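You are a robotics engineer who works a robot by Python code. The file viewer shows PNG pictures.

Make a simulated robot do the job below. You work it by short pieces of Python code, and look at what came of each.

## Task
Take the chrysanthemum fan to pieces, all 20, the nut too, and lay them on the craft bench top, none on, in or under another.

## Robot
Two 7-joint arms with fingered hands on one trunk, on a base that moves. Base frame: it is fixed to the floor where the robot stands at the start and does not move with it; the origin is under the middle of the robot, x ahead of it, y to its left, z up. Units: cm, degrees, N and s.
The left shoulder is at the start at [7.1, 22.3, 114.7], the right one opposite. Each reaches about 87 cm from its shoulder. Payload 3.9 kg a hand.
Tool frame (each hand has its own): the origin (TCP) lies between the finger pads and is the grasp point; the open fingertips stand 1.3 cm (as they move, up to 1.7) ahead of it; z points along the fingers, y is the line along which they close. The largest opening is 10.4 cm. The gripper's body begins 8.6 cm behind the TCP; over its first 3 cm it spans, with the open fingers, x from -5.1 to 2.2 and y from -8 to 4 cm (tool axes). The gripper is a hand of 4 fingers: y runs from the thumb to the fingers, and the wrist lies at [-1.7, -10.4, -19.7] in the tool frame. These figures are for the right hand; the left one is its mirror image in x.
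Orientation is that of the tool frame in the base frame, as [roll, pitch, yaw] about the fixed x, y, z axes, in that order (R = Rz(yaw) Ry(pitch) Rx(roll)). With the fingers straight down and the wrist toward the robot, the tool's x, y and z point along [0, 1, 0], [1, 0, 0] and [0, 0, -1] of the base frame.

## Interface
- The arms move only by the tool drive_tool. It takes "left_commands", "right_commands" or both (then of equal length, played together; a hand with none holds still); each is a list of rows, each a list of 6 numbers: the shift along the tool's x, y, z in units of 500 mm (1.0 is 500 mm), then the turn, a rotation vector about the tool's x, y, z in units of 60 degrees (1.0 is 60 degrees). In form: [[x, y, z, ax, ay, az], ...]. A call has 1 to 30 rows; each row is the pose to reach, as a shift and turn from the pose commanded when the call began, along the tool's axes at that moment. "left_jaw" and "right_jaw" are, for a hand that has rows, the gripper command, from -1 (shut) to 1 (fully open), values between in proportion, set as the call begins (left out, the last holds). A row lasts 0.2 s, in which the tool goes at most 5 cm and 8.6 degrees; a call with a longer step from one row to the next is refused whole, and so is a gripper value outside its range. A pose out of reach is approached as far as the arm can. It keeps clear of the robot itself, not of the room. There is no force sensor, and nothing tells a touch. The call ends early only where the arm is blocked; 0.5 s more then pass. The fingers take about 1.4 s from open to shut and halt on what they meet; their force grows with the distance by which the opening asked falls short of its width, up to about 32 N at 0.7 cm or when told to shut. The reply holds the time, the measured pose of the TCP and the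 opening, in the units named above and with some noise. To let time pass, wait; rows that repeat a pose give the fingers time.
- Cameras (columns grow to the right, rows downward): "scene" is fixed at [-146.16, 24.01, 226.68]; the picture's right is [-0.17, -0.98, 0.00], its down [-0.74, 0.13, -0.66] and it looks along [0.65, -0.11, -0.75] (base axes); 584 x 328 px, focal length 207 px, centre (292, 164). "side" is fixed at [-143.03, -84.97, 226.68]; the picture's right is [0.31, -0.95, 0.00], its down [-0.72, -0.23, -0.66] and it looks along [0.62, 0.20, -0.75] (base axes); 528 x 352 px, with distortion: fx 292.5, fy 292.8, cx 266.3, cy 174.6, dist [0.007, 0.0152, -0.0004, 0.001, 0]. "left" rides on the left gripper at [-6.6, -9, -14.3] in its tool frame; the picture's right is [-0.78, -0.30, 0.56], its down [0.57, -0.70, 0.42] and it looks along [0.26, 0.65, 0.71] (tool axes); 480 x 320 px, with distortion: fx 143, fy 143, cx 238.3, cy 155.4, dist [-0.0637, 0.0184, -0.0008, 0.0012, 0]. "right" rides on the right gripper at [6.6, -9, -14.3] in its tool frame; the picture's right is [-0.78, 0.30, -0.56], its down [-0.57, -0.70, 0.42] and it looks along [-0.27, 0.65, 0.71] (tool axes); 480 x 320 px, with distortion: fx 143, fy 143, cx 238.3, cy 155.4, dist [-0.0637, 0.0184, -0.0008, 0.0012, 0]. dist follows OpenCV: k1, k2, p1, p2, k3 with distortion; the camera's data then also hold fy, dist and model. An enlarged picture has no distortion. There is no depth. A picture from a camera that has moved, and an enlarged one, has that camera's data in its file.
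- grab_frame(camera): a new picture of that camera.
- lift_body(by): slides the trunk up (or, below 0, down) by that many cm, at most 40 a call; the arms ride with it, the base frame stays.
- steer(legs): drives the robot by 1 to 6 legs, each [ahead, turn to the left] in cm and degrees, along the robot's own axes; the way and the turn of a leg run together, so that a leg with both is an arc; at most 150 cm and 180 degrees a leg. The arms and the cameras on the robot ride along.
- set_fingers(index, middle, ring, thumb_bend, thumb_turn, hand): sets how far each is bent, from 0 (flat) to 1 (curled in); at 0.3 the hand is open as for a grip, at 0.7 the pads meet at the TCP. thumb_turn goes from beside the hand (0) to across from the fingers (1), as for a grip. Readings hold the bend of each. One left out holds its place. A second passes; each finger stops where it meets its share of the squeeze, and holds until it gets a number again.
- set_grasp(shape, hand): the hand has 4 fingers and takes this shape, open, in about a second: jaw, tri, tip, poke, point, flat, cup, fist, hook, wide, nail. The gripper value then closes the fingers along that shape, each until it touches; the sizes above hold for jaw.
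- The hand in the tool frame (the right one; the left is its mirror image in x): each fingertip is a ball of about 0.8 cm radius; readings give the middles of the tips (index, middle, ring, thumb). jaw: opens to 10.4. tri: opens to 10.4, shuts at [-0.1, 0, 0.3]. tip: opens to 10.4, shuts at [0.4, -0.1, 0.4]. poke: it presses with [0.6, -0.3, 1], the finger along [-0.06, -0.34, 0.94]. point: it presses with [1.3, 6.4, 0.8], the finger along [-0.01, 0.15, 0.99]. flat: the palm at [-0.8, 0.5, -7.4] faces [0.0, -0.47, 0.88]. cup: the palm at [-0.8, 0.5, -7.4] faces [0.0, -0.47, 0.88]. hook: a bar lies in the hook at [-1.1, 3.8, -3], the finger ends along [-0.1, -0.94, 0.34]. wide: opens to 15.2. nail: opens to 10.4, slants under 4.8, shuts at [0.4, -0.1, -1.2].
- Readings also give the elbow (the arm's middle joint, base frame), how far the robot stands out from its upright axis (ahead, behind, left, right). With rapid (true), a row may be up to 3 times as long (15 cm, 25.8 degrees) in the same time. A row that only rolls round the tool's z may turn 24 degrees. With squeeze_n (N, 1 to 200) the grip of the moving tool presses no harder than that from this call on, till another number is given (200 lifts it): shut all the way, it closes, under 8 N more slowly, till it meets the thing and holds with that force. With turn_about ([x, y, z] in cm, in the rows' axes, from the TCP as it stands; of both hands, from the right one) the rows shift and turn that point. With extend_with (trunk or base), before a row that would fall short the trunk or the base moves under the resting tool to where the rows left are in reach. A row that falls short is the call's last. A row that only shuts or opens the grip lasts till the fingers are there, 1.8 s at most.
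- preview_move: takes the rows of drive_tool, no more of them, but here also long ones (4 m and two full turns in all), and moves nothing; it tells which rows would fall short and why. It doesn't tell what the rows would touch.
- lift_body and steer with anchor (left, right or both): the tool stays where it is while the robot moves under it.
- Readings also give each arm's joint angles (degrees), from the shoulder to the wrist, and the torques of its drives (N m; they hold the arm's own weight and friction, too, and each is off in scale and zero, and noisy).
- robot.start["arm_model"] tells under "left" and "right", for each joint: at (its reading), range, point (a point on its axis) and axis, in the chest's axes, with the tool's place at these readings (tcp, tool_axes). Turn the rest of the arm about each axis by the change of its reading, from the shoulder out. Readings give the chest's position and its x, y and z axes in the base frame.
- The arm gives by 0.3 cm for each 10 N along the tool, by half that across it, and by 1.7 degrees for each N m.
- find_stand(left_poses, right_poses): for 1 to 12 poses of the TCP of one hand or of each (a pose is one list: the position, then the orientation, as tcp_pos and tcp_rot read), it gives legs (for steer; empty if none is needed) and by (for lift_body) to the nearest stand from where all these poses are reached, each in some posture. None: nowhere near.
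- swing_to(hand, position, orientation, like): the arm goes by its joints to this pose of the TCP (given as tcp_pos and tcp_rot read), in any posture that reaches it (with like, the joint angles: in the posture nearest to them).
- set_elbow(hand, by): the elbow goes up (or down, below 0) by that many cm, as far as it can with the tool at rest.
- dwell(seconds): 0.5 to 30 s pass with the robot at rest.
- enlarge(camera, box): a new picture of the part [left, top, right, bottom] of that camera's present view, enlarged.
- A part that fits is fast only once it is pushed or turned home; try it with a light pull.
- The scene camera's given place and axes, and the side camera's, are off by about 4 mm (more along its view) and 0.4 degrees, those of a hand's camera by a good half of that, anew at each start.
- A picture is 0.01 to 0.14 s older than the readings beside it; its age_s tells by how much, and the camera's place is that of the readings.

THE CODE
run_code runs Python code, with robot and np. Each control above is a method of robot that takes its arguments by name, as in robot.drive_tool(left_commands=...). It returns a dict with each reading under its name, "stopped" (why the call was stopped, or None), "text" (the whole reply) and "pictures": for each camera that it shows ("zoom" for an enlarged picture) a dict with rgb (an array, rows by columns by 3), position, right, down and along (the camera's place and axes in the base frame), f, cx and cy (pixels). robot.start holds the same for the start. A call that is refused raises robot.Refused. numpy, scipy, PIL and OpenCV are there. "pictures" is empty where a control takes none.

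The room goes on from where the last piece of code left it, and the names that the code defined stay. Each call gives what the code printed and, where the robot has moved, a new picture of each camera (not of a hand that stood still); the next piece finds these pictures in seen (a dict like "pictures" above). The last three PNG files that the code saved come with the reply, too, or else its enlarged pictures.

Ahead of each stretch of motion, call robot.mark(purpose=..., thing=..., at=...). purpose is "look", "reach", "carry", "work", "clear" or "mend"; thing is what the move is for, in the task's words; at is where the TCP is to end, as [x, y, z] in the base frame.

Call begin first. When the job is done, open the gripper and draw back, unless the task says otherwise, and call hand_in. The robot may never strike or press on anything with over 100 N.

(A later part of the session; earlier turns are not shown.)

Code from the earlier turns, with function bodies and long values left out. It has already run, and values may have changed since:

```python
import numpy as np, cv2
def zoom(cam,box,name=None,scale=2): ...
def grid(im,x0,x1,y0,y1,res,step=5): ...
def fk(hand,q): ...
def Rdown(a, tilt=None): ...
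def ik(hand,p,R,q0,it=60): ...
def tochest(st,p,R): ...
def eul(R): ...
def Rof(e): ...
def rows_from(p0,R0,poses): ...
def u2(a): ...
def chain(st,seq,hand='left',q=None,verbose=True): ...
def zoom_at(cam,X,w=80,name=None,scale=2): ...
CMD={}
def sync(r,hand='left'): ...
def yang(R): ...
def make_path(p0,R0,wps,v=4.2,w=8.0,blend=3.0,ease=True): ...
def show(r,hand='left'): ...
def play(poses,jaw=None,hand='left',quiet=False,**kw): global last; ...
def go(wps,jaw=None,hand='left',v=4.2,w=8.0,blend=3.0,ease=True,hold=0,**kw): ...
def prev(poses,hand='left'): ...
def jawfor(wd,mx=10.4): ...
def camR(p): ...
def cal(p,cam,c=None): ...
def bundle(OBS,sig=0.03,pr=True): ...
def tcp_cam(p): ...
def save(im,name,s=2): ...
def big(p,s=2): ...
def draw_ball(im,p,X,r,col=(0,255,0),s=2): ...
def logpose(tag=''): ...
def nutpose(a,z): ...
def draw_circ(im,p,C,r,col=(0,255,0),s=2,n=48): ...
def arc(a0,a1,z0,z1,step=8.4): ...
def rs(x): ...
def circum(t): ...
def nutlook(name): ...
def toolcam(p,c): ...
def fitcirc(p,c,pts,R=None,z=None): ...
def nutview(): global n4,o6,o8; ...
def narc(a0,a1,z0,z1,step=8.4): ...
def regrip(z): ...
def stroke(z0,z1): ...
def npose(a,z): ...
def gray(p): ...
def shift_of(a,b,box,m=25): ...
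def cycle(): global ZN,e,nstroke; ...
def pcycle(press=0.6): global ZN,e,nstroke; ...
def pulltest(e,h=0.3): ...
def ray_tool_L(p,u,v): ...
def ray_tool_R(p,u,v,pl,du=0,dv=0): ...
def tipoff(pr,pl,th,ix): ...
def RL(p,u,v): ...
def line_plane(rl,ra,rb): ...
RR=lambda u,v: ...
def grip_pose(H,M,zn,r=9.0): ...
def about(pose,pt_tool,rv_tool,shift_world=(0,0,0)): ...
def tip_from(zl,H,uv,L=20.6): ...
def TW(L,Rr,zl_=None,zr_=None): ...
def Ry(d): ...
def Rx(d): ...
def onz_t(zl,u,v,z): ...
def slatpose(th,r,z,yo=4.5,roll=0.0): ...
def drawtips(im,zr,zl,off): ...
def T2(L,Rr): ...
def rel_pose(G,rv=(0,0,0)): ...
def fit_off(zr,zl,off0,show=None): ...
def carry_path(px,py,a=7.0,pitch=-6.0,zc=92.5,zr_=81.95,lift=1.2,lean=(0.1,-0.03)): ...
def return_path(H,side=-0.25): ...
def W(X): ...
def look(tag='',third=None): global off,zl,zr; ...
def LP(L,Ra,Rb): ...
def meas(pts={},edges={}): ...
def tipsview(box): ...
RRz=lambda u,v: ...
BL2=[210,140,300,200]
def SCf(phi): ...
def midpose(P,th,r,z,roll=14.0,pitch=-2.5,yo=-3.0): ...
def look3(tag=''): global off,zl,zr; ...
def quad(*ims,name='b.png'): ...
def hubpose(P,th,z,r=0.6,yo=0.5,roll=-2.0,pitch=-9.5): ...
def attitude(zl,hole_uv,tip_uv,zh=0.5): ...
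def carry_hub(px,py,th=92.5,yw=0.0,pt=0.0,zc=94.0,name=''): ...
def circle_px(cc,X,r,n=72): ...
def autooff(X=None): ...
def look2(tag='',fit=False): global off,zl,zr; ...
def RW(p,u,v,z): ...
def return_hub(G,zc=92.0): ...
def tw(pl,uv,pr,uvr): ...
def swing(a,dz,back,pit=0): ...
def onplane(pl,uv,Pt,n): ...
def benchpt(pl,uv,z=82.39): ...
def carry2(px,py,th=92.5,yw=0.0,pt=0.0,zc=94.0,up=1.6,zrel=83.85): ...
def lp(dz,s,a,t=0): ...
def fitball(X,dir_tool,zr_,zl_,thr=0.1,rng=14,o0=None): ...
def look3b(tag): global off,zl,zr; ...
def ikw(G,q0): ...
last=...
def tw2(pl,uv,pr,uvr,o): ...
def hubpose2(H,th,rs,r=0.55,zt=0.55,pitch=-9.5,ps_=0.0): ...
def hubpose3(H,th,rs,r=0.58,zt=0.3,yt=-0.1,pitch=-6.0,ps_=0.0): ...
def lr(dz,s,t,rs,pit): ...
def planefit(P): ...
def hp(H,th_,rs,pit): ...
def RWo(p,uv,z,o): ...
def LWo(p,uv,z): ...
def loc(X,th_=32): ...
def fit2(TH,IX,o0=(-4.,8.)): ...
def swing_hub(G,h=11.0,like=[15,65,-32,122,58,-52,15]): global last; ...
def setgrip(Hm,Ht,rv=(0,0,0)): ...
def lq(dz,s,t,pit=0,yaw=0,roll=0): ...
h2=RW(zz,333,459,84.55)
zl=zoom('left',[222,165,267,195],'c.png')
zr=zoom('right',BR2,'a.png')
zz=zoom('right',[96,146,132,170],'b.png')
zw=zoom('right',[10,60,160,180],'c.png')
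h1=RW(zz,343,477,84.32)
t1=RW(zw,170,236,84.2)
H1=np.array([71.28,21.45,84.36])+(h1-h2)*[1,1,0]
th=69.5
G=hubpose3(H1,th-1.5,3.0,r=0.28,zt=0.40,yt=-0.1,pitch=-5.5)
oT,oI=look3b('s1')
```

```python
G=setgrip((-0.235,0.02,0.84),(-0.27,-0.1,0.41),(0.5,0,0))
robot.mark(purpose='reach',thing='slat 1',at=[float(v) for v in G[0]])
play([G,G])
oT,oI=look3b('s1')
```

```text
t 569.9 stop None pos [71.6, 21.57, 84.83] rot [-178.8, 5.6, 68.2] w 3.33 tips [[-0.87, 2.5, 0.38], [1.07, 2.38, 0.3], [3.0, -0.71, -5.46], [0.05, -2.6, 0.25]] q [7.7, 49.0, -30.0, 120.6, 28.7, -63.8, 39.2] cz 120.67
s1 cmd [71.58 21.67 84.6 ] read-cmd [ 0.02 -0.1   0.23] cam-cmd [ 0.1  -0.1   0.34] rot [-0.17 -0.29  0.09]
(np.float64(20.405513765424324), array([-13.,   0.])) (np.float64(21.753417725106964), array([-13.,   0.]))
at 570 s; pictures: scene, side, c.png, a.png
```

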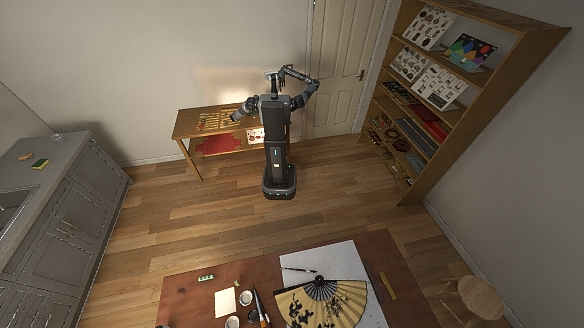

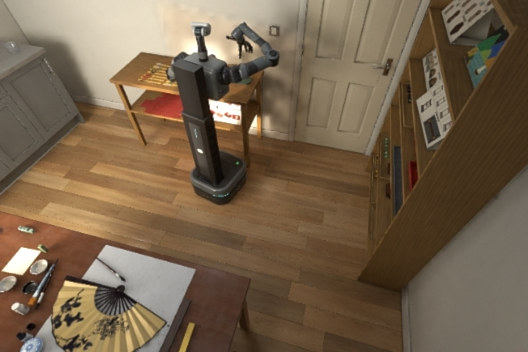

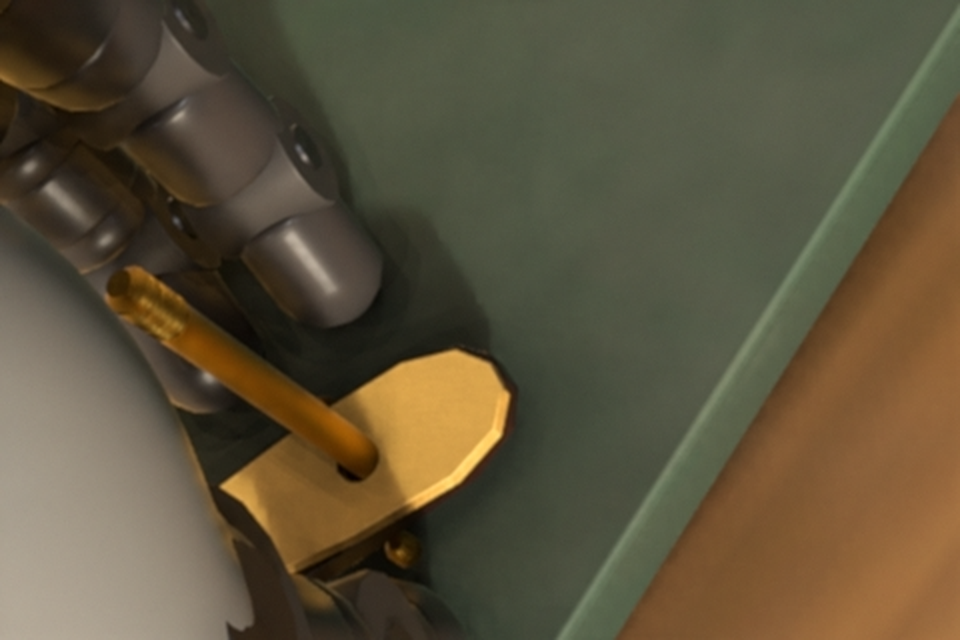

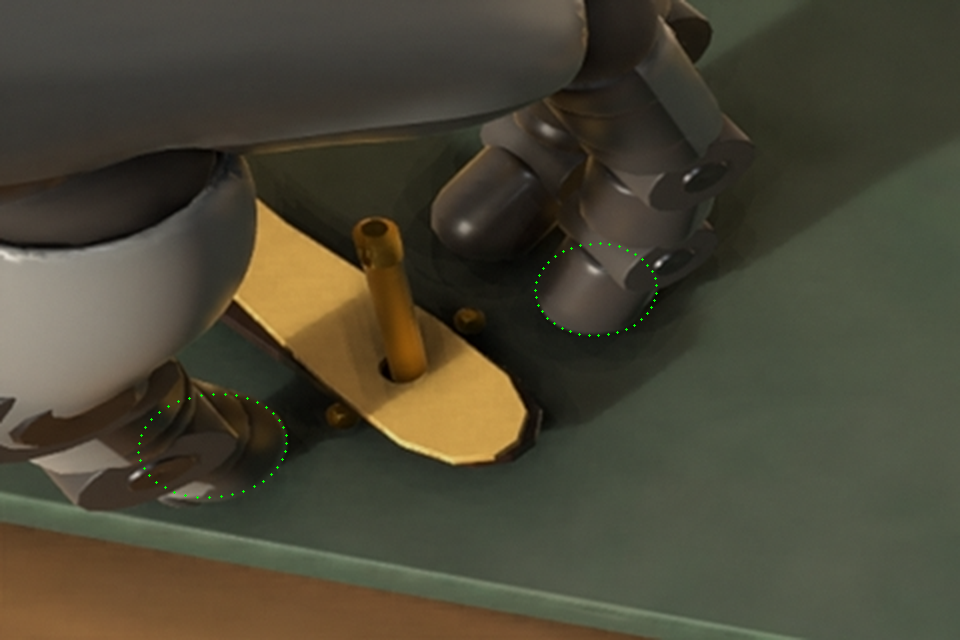

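```python
for o in (oT,oI):
    print(tw2(zl,(357,459),zr,(402,367),o), tw2(zl,(120,284),zr,(375,228),o), tw2(zl,(402,548),zr,(340,416),o))
zp=zoom('left',[216,158,252,182],'c.png'); zq=zoom('right',[105,146,135,166],'a.png'); zq2=zoom('right',[88,160,115,178],'b.png')
print(last['left_joint torques'])
```

```text
(array([-0.25, -0.11,  0.74]), [0.06, 0.06], array([71.34, 21.42, 83.89])) (array([-0.63,  0.05, -4.14]), [0.06, 0.06], array([71.64, 21.39, 88.77])) (array([-0.08, -1.05,  1.48]), [0.06, 0.06], array([70.49, 21.87, 83.16]))
(array([-0.25, -0.11,  0.74]), [0.06, 0.06], array([71.34, 21.42, 83.89])) (array([-0.63,  0.05, -4.14]), [0.06, 0.06], array([71.64, 21.39, 88.77])) (array([-0.08, -1.05,  1.48]), [0.06, 0.06], array([70.49, 21.87, 83.16]))
[7.92, 4.16, 6.95, 2.94, -0.91, 0.34, -0.14]
at 570 s; pictures: c.png, a.png, b.png
```

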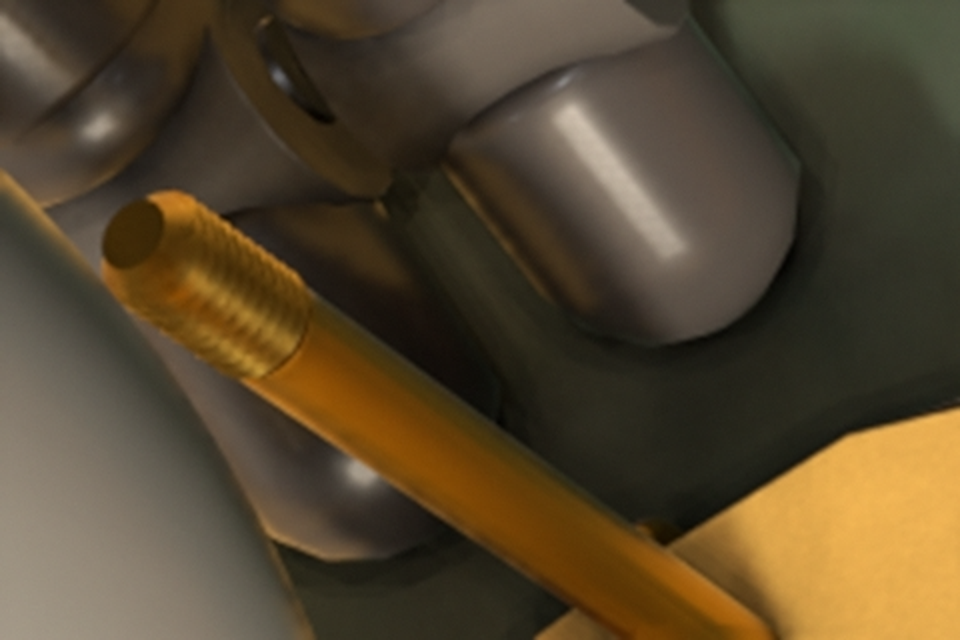

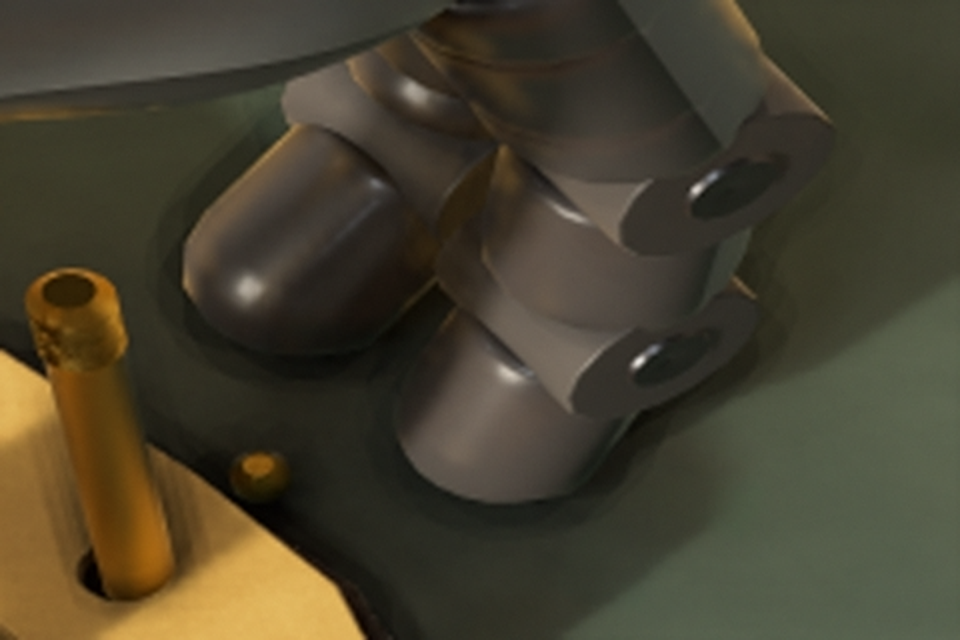

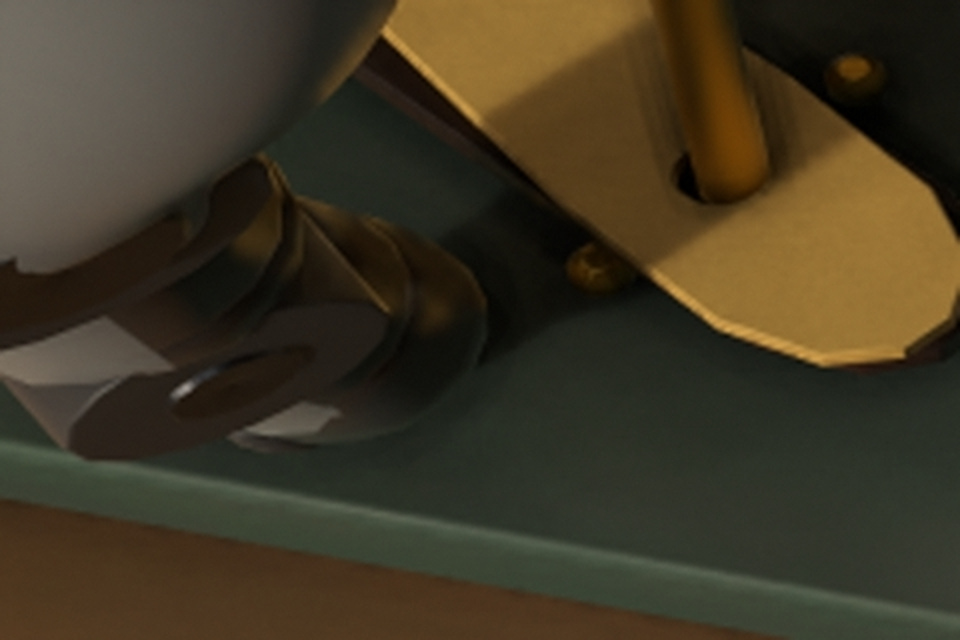

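```python
bias=np.array([-0.42,-0.2,0])
E=[RW(zw,u,v,83.2)+bias for u,v in [(0,517),(330,575),(660,638)]]
print('edge',E)
print('mid pin',RW(zw,462,500,83.6)+bias,'tip pin L',RW(zw,45,265,84.0)+bias,'pin0',RW(zw,148,233,84.4)+bias,'guard tip',RW(zw,106,262,83.6)+bias, 'step1 inner L',RW(zw,340,300,83.85)+bias)
p0,R0=CMD['left']
def tp_(x,y,z,th_,pit=0,rs=0): return (np.array([x,y,z],float),Rdown(th_-90)@Rx(rs)@Ry(pit)@Rx(-2))
for x,y,t in [(63,21,52),(63,18,56),(63,15,60),(62.5,24,46)]:
    ps=make_path(p0,R0,[tp_(71.6,21.7,89.5,68),tp_(x,y,89.5,t),tp_(x,y,84.0,t,-5.5,2),tp_(x,y,89.5,t,4)],v=6)
    print(x,y,t,len(ps),prev(ps)[:300])
```

```text
edge [array([66.11, 36.66, 83.2 ]), array([67.39, 28.56, 83.2 ]), array([68.89, 17.52, 83.2 ])]
mid pin [71.94 27.04 83.6 ] tip pin L [75.22 42.24 84.  ] pin0 [77.95 41.24 84.4 ] guard tip [76.43 41.65 83.6 ] step1 inner L [78.7  35.79 83.85]
63 21 52 6 every row is in reach
left fingertips at the last pose, as now bent (base frame): [[64.4, 18.8, 89.1], [65.6, 20.4, 89.4], [63.9, 23.6, 95.1], [61.0, 22.6, 89.1]]
63 18 56 6 every row is in reach
left fingertips at the last pose, as now bent (base frame): [[64.6, 15.9, 89.1], [65.6, 17.6, 89.4], [63.7, 20.7, 95.1], [60.9, 19.5, 89.1]]
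63 15 60 6 every row is in reach
left fingertips at the last pose, as now bent (base frame): [[64.7, 13.0, 89.1], [65.6, 14.8, 89.4], [63.5, 17.7, 95.1], [60.8, 16.3, 89.1]]
62.5 24 46 7 every row is in reach
left fingertips at the last pose, as now bent (base frame): [[63.7, 21.6, 89.1], [65.0, 23.1, 89.4], [63.7, 26.5, 95.1], [60.7, 25.8, 89.1]]
at 570 s; pictures: scene, side
```

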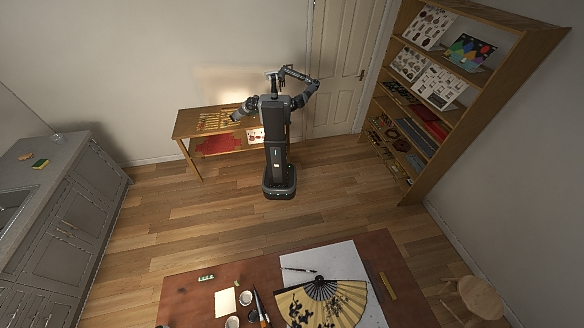

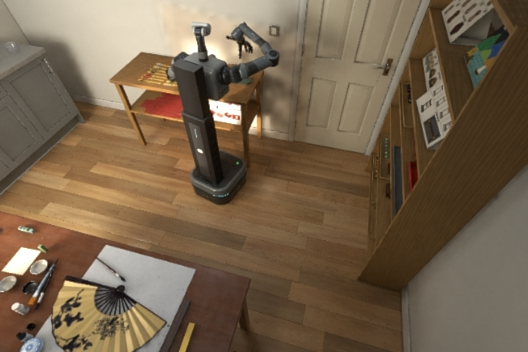

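```python
print('edge by left cam',LWo(zl,(960,15),82.9),LWo(zl,(557,640),82.9))
Pp=np.array([71.55,21.41,87.6])
R=Rdown(66-90)@Rx(0)@Ry(-1)@Rx(-2)
Gp=(Pp-R@np.array([-0.42,-0.02,0.3]),R)
robot.mark(purpose='reach',thing='post',at=[float(v) for v in Gp[0]])
p0,R0=CMD['left']
go([(p0+[0,0,0.9],R0,1.0),(Gp[0],R,1.2)],jaw=jawfor(2.6),blend=0.4,hold=1)
logpose('post')
zr=zoom('right',[84,135,144,175]); zl=zoom('left',BL2,'c.png')
oT,oI=fit2(np.array([0,-2.1,0.27]),np.array([-0.87,2.08,0.4]),o0=(-4.,2.))
```

```text
edge by left cam [69.52058462 12.5125173  82.9       ] [68.35389136 21.34157016 82.9       ]
t 571.2 stop None pos [71.87, 21.81, 87.88] rot [178.0, 1.2, 66.2] w 2.52 tips [[-0.88, 1.94, 0.41], [1.1, 2.07, 0.37], [3.0, -0.71, -5.46], [0.05, -2.22, 0.32]] q [8.5, 51.8, -29.9, 125.1, 26.0, -65.7, 39.6] cz 120.6
post cmd [71.73 21.79 87.89] read-cmd [ 0.14  0.02 -0.01] cam-cmd [0.15 0.15 0.14] rot [-0.15  0.14  0.4 ]
(np.float64(26.541884593815624), array([3., 6.])) (np.float64(25.714959276801142), array([-4.,  2.]))
at 571 s; pictures: scene, left, side, c.png, a.png
```

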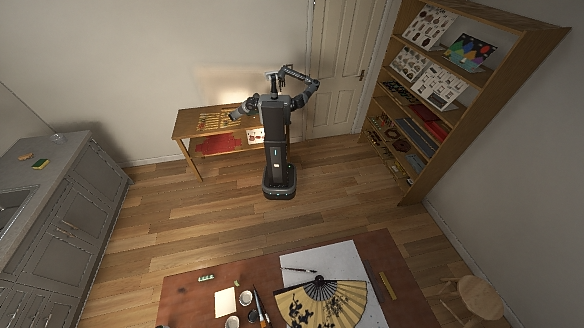

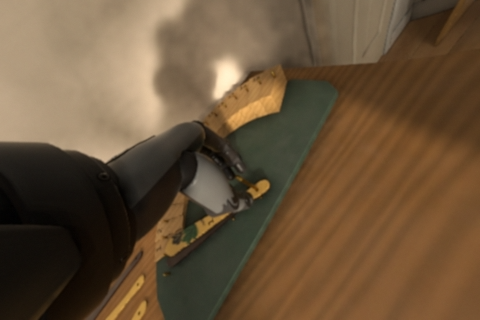

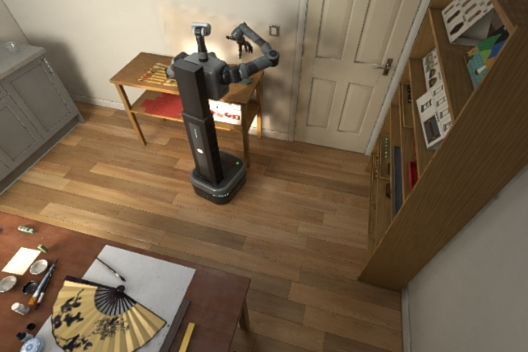

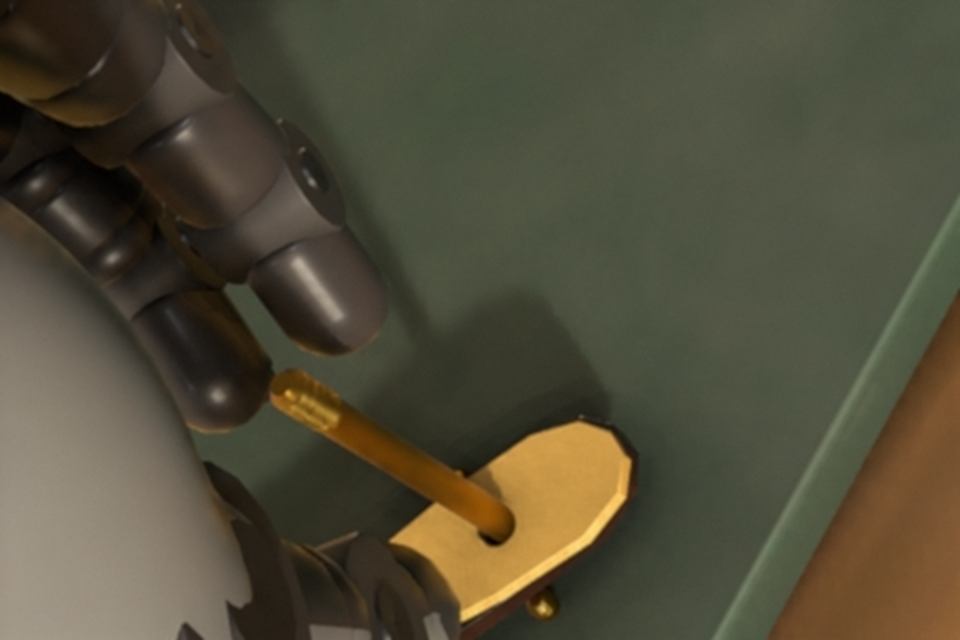

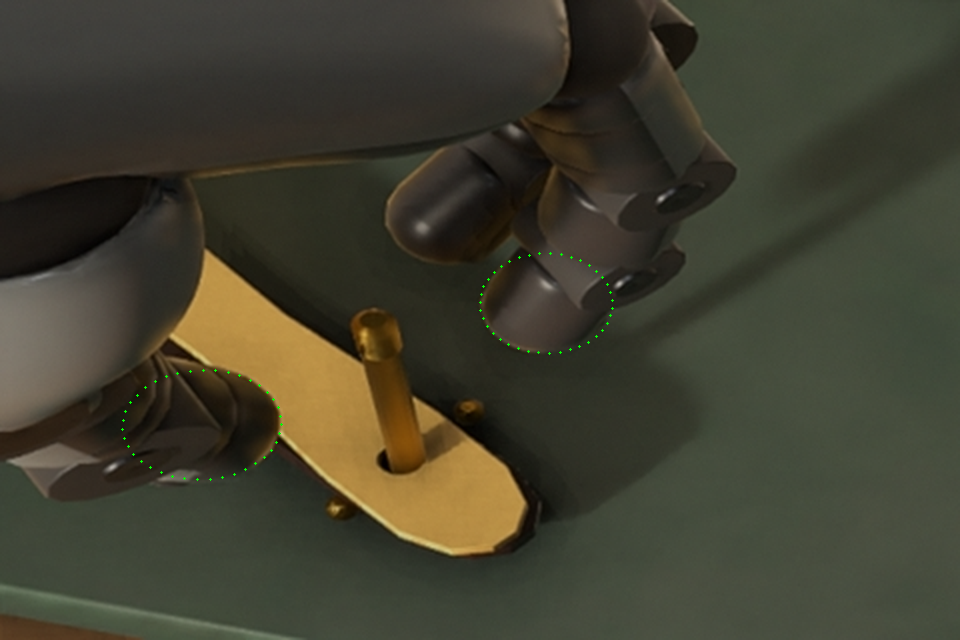

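```python
for o in (oT,oI):
    T=tw2(zl,(282,387),zr,(373,319),o); B=tw2(zl,(497,521),zr,(406,458),o); print(T,B, T[0]+(B[0]-T[0])*(0.4-T[0][2])/(B[0][2]-T[0][2]))
```

```text
(array([-0.5 ,  0.05, -1.15]), [0.07, 0.07], array([71.55, 21.35, 89.05])) (array([-0.58, -0.33,  3.63]), [0.08, 0.08], array([71.28, 21.29, 84.26])) [-0.52594142 -0.07322176  0.4       ]
(array([-0.52,  0.09, -1.08]), [0.02, 0.02], array([71.58, 21.32, 88.98])) (array([-0.57, -0.28,  3.78]), [0.03, 0.03], array([71.34, 21.27, 84.12])) [-0.53522634 -0.0226749   0.4       ]
at 571 s; pictures: none, as the robot has not moved
```

```python
G=setgrip((-0.53,-0.05,0.4),(-0.41,-0.05,0.4))
robot.mark(purpose='reach',thing='post',at=[float(v) for v in G[0]])
play([G],jaw=-1,squeeze_n=6)
logpose('post')
zr=zoom('right',[84,135,144,175],'a.png'); zl=zoom('left',BL2,'c.png')
```

```text
t 571.9 stop None pos [71.76, 21.73, 87.91] rot [178.0, 1.2, 66.2] w 0.95 tips [[-0.84, 1.3, 0.33], [1.13, 1.16, 0.4], [3.0, -0.71, -5.46], [-0.04, -1.39, 0.31]] q [8.6, 51.7, -30.0, 125.1, 25.9, -65.8, 39.7] cz 120.6
post cmd [71.68 21.68 87.9 ] read-cmd [0.08 0.05 0.01] cam-cmd [0.23 0.03 0.21] rot [-0.22  0.14  0.24]
at 572 s; pictures: scene, left, side, a.png, c.png
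```

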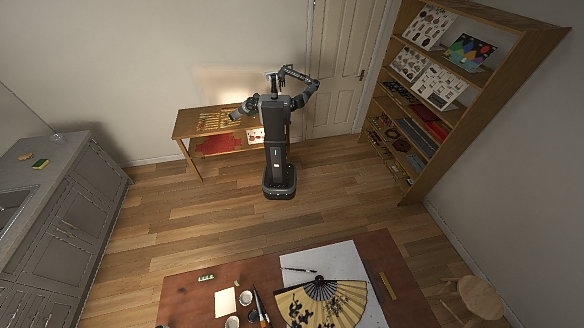

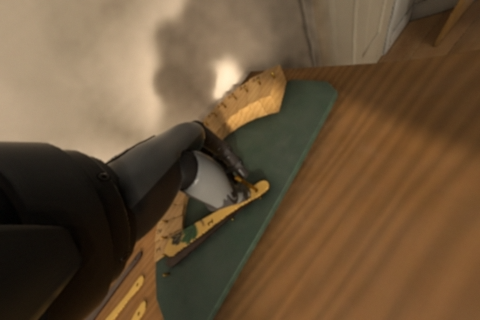

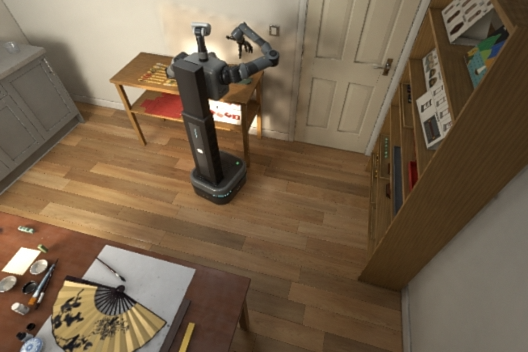

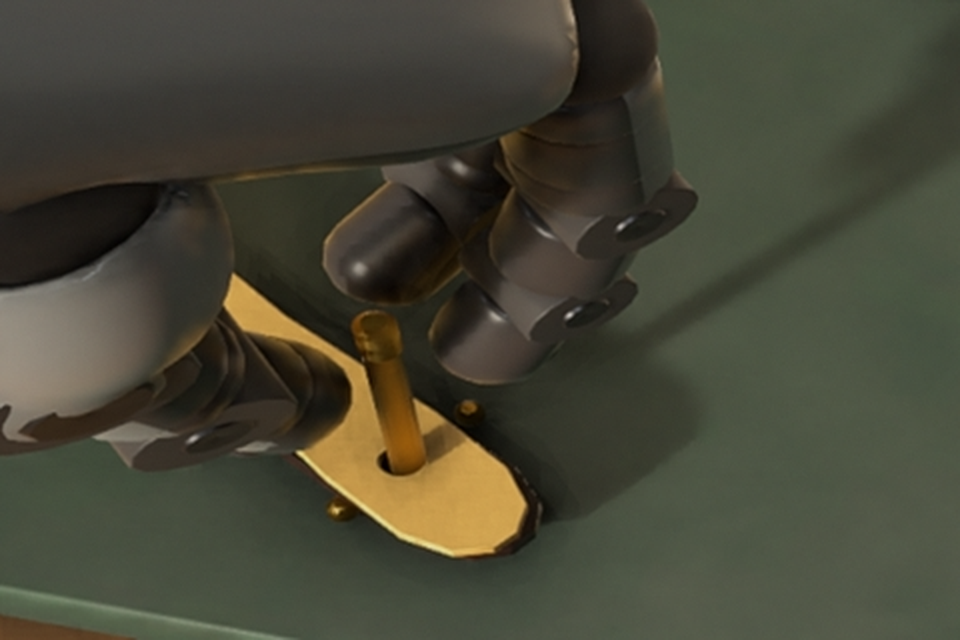

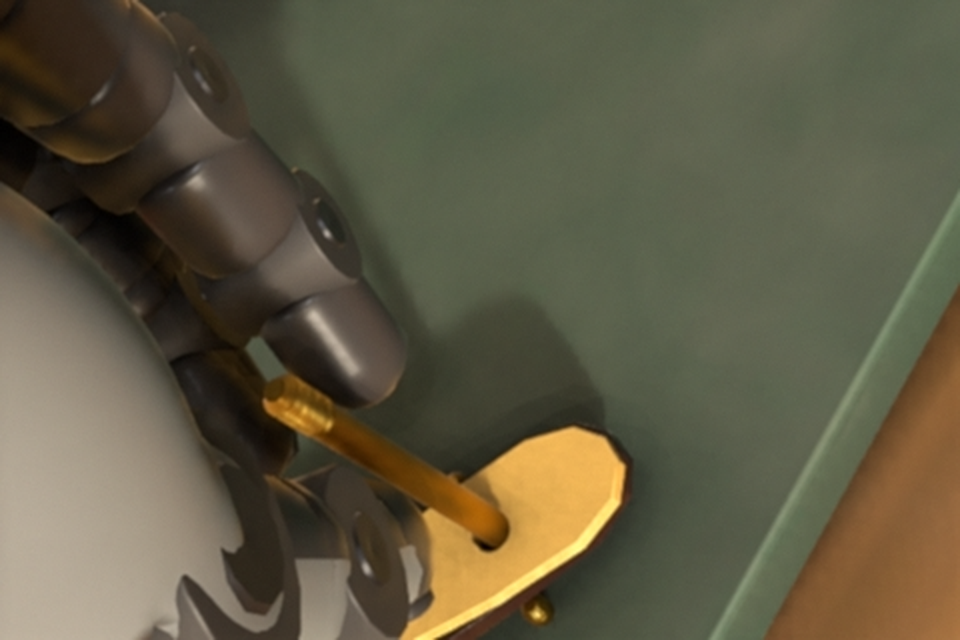

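```python
play([CMD['left']]*4,jaw=-1,squeeze_n=6)
logpose('post')
zr=zoom('right',[84,135,144,175],'a.png'); zl=zoom('left',BL2,'c.png')
```

```text
t 573.3 stop None pos [71.76, 21.73, 87.9] rot [178.0, 1.2, 66.2] w 0.02 tips [[-0.66, 0.54, 0.33], [1.13, 0.3, 0.25], [2.98, -0.67, -6.21], [0.0, -0.51, 0.28]] q [8.6, 51.7, -30.0, 125.1, 25.9, -65.8, 39.7] cz 120.6
post cmd [71.68 21.68 87.9 ] read-cmd [0.08 0.05 0.  ] cam-cmd [0.23 0.03 0.2 ] rot [-0.22  0.15  0.24]
at 573 s; pictures: scene, left, side, a.png, c.png
```

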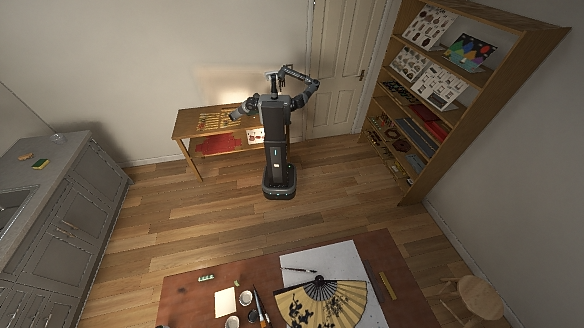

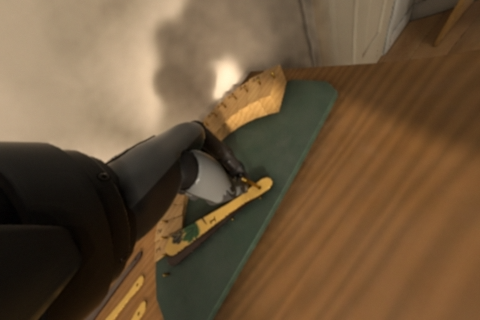

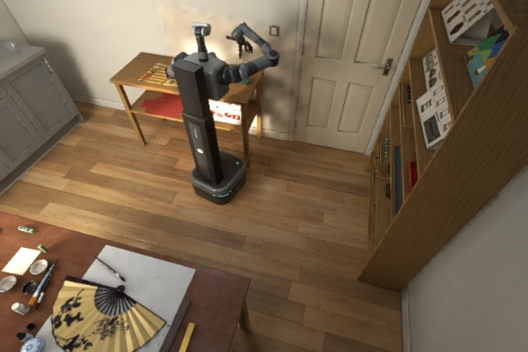

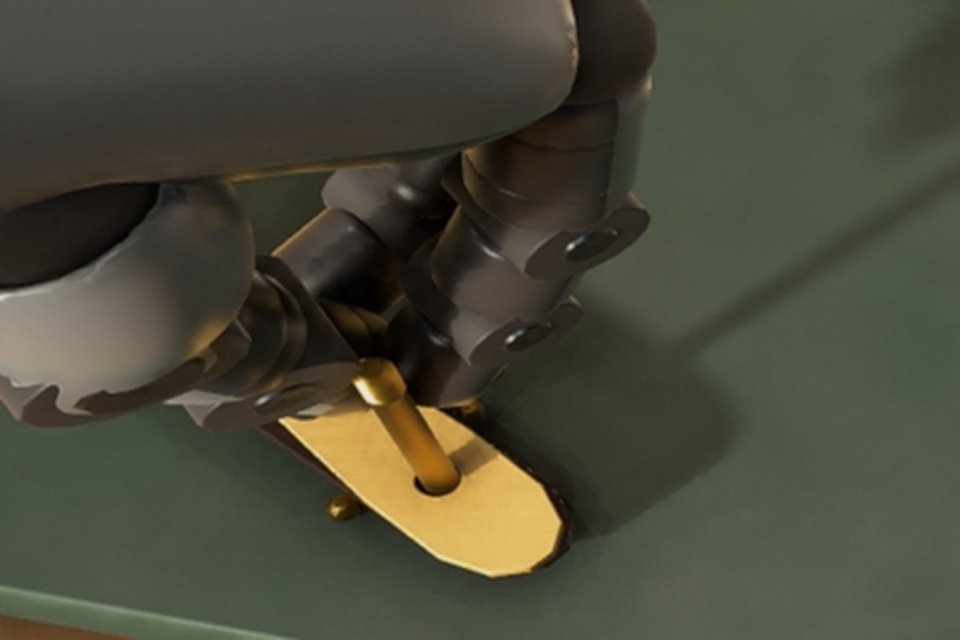

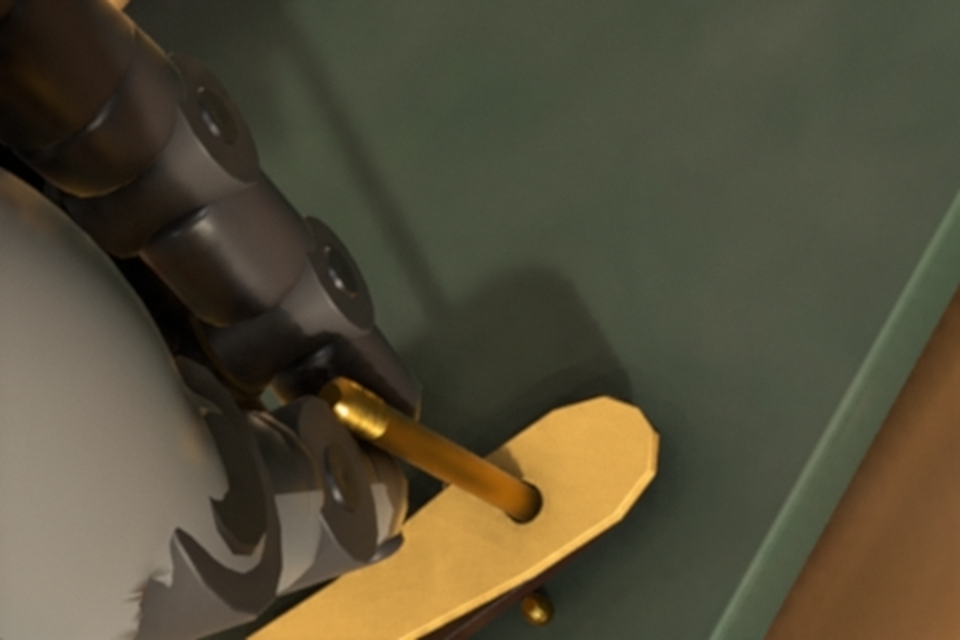

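```python
robot.mark(purpose='mend',thing='post',at=[float(v) for v in CMD['left'][0]])
play([CMD['left']]*2,jaw=jawfor(2.7))
logpose('post')
zr=zoom('right',[84,135,144,175]); zl=zoom('left',BL2,'c.png')
oT,oI=fit2(np.array([0,-2.15,0.27]),np.array([-0.87,2.12,0.4]),o0=(-4.,2.))
```

```text
t 574.4 stop None pos [71.75, 21.73, 87.9] rot [178.0, 1.2, 66.2] w 2.66 tips [[-0.95, 2.23, 0.37], [1.13, 2.1, 0.41], [3.01, -0.72, -5.41], [-0.02, -2.33, 0.34]] q [8.6, 51.7, -30.0, 125.1, 25.9, -65.8, 39.7] cz 120.6
post cmd [71.68 21.68 87.9 ] read-cmd [0.07 0.05 0.  ] cam-cmd [0.23 0.03 0.21] rot [-0.22  0.14  0.24]
(np.float64(27.10131645504248), array([-11.,  10.])) (np.float64(25.876949586068758), array([-7.,  1.]))
at 574 s; pictures: scene, left, side, c.png, a.png
```

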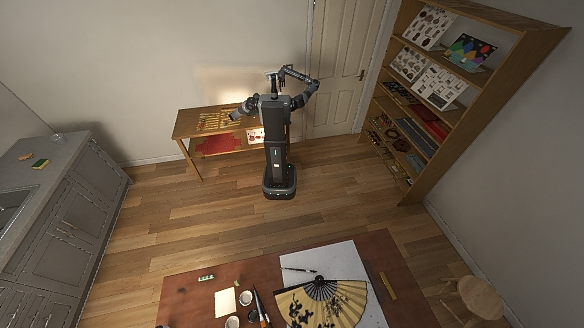

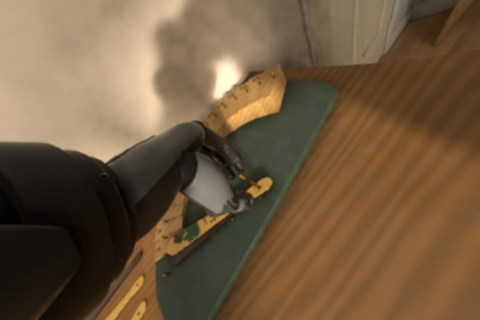

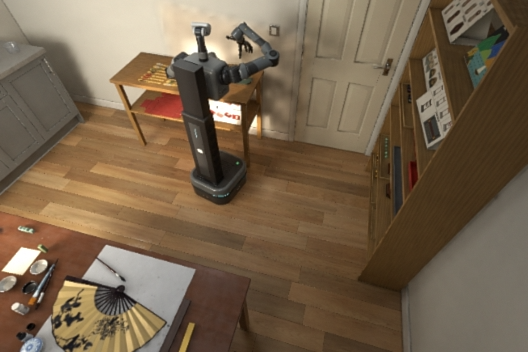

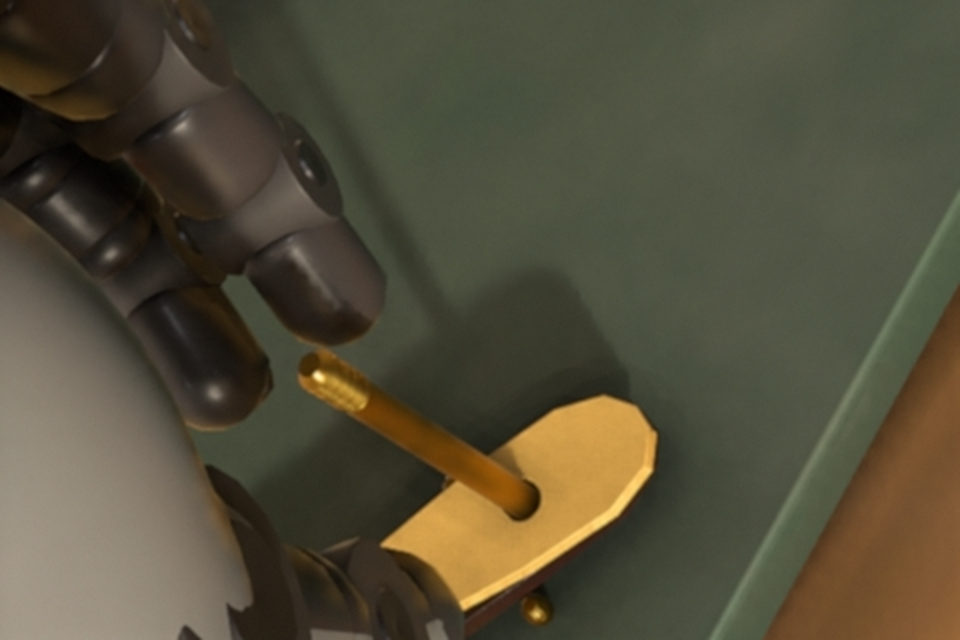

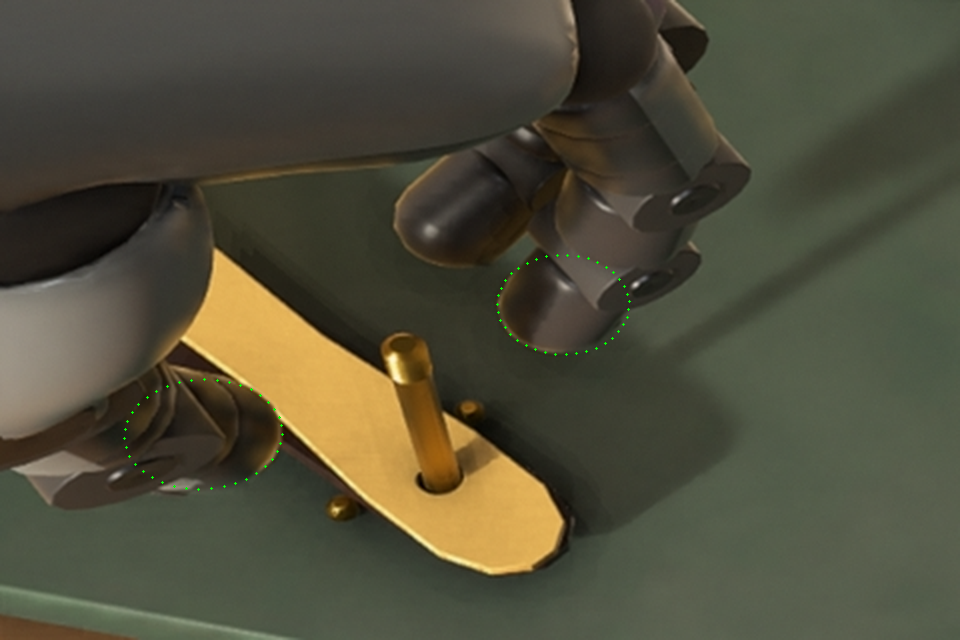

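```python
Ms=[]
for o in (oT,oI):
    T=tw2(zl,(310,367),zr,(403,343),o); B=tw2(zl,(520,497),zr,(441,478),o); M=T[0]+(B[0]-T[0])*(0.4-T[0][2])/(B[0][2]-T[0][2]); print(T,B,M); Ms.append(M)
M=np.mean(Ms,0)
G=setgrip(M,(0.17,0.25,0.5))
robot.mark(purpose='mend',thing='post',at=[float(v) for v in G[0]])
go([G],v=0.7,hold=1)
logpose('post')
zr=zoom('right',[84,138,144,178]); zl=zoom('left',BL2,'c.png')
oT,oI=fit2(np.array([0,-2.2,0.27]),np.array([-0.87,2.15,0.4]),o0=(-4.,2.))
```

```text
(array([-0.87,  0.12, -1.07]), [0.08, 0.08], array([71.41, 20.87, 88.98])) (array([-0.98, -0.17,  3.72]), [0.08, 0.08], array([71.22, 20.75, 84.19])) [-0.90375783  0.03100209  0.4       ]
(array([-1.  , -0.03, -1.26]), [0.03, 0.03], array([71.22, 20.82, 89.17])) (array([-1.12, -0.32,  3.47]), [0.03, 0.03], array([71.02, 20.69, 84.44])) [-1.04211416 -0.1317759   0.4       ]
t 575.1 stop None pos [71.0, 20.6, 88.09] rot [178.0, 1.1, 66.2] w 2.66 tips [[-0.95, 2.23, 0.37], [1.13, 2.1, 0.41], [3.01, -0.72, -5.41], [-0.02, -2.33, 0.34]] q [8.9, 50.7, -31.3, 126.3, 24.1, -67.3, 41.0] cz 120.6
post cmd [70.94 20.77 88.  ] read-cmd [ 0.06 -0.17  0.09] cam-cmd [0.13 0.01 0.2 ] rot [-0.19  0.03  0.27]
(np.float64(26.00693162716489), array([1., 7.])) (np.float64(25.958972530477453), array([ 3., -1.]))
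at 575 s; pictures: scene, left, side, c.png, a.png
```

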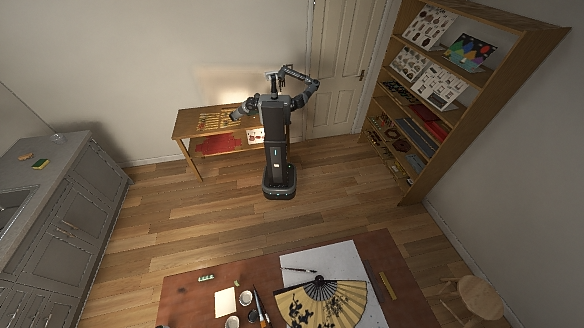

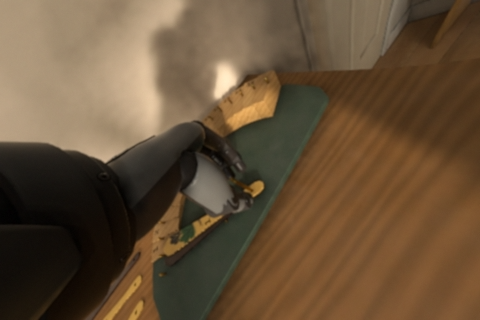

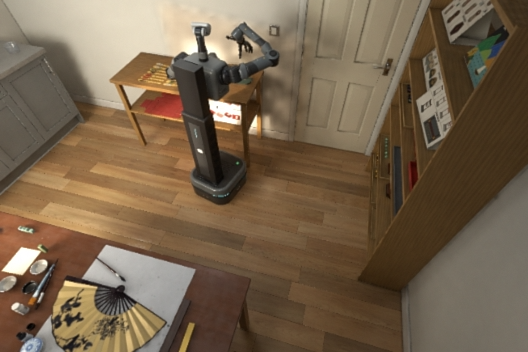

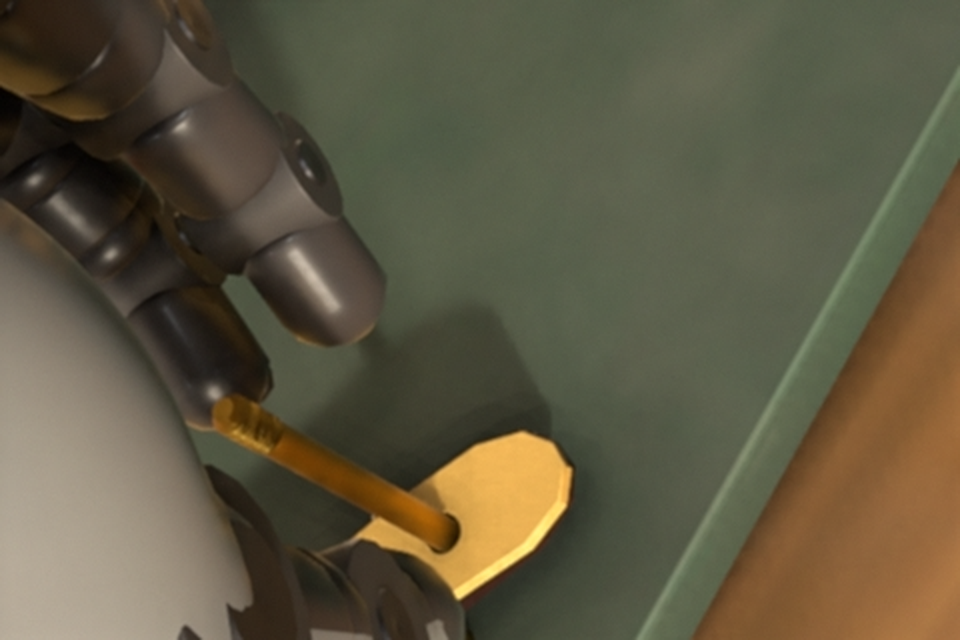

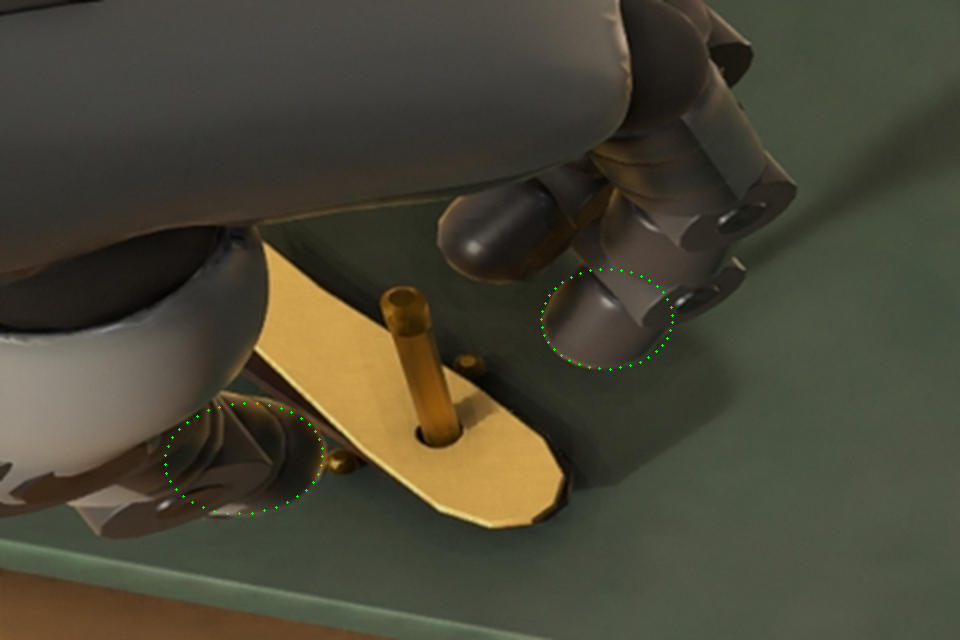

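```python
Ms=[]
for o in (oT,oI):
    T=tw2(zl,(224,412),zr,(403,297),o); B=tw2(zl,(441,529),zr,(441,431),o); M=T[0]+(B[0]-T[0])*(0.4-T[0][2])/(B[0][2]-T[0][2]); print(T,B,M); Ms.append(M)
M=np.mean(Ms,0)
if 0.0<M[0]<0.36:
    robot.mark(purpose='mend',thing='post',at=[float(v) for v in CMD['left'][0]])
    play([CMD['left']],jaw=-1,squeeze_n=3)
    logpose('post')
    zr=zoom('right',[84,138,144,178],'a.png'); zl=zoom('left',BL2,'c.png')
```

```text
(array([ 0.44,  0.42, -0.85]), [0.06, 0.06], array([71.48, 21.02, 88.86])) (array([0.31, 0.12, 3.9 ]), [0.08, 0.08], array([71.27, 20.88, 84.11])) [0.40578947 0.34105263 0.4       ]
(array([ 0.31,  0.3 , -1.01]), [0.02, 0.02], array([71.32, 20.96, 89.02])) (array([ 0.17, -0.01,  3.67]), [0.03, 0.03], array([71.09, 20.81, 84.33])) [0.26782051 0.20660256 0.4       ]
t 576.6 stop None pos [71.01, 20.61, 88.08] rot [178.0, 1.2, 66.2] w 0.02 tips [[-0.7, 0.68, 0.32], [1.11, 0.42, 0.39], [3.05, -0.67, -5.42], [0.02, -0.37, 0.2]] q [8.9, 50.7, -31.2, 126.3, 24.2, -67.3, 41.0] cz 120.6
post cmd [70.94 20.77 88.  ] read-cmd [ 0.07 -0.16  0.08] cam-cmd [0.14 0.03 0.19] rot [-0.24  0.08  0.27]
at 577 s; pictures: scene, left, side, a.png, c.png
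```

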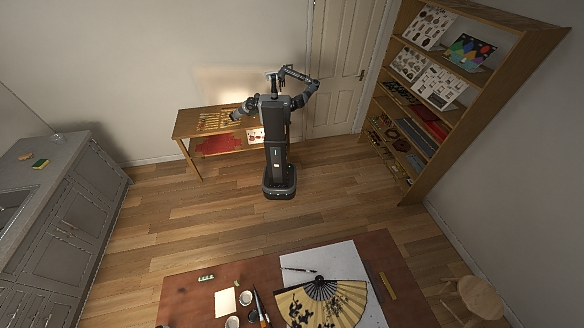

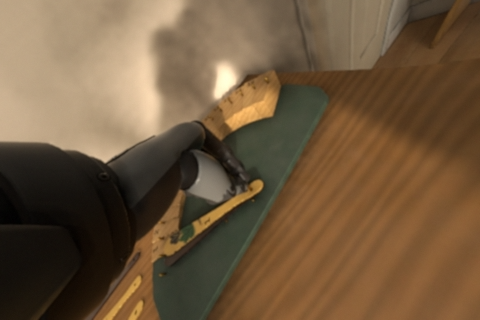

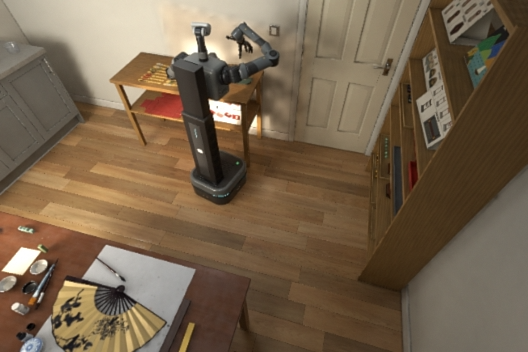

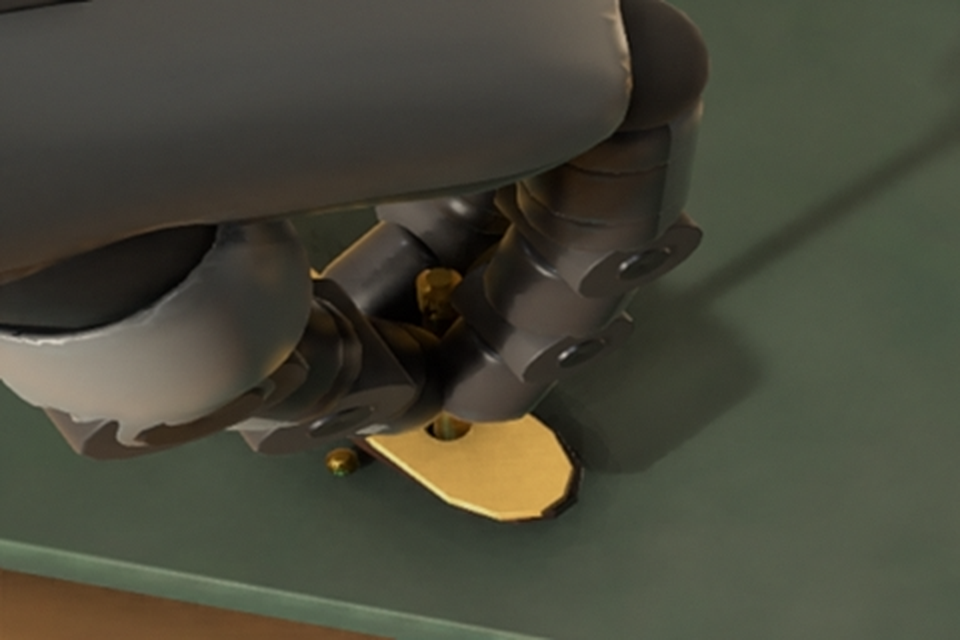

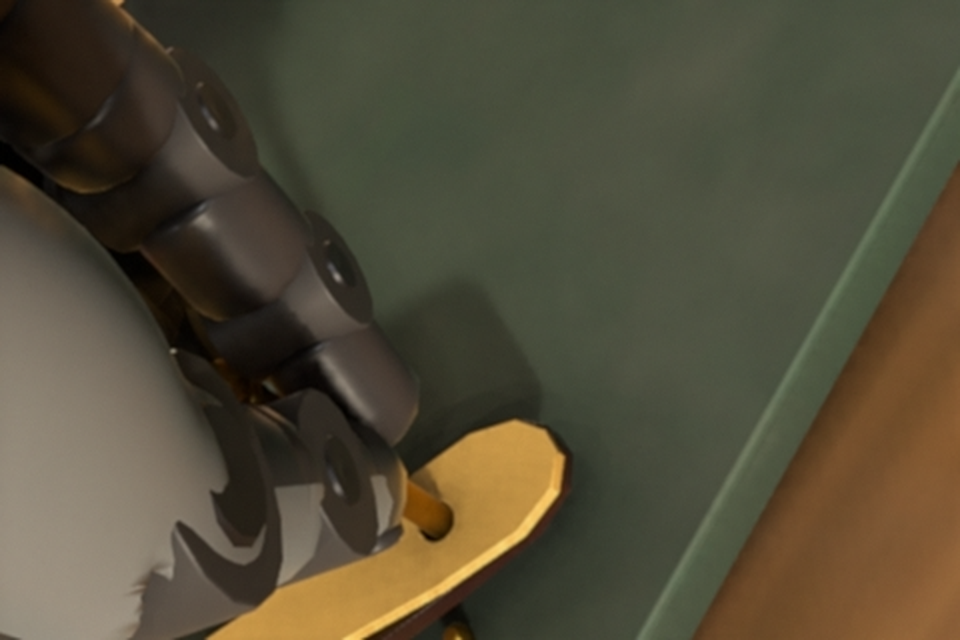

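```python
p0,R0=CMD['left']
ps=[(p0+[0,0,d],R0) for d in (0.3,0.8,1.3,1.6)]
robot.mark(purpose='carry',thing='post with slat 1 and the lower guard',at=[float(v) for v in ps[-1][0]])
play(ps)
logpose('post')
zr=zoom('right',[84,138,144,178],'a.png'); zl=zoom('left',BL2,'c.png'); zl2=zoom('left',[130,150,340,290],'b.png')
```

```text
t 577.9 stop None pos [70.92, 20.74, 89.59] rot [178.0, 1.2, 66.2] w 0.02 tips [[-0.73, 0.55, 0.32], [1.14, 0.34, 0.28], [2.96, -0.62, -5.8], [0.02, -0.33, 0.22]] q [9.7, 51.3, -30.0, 127.8, 25.9, -69.3, 41.1] cz 120.6
post cmd [70.94 20.77 89.6 ] read-cmd [-0.02 -0.03 -0.01] cam-cmd [ 0.18 -0.01  0.  ] rot [-0.28  0.12  0.33]
at 578 s; pictures: scene, left, side, a.png, c.png, b.png
```

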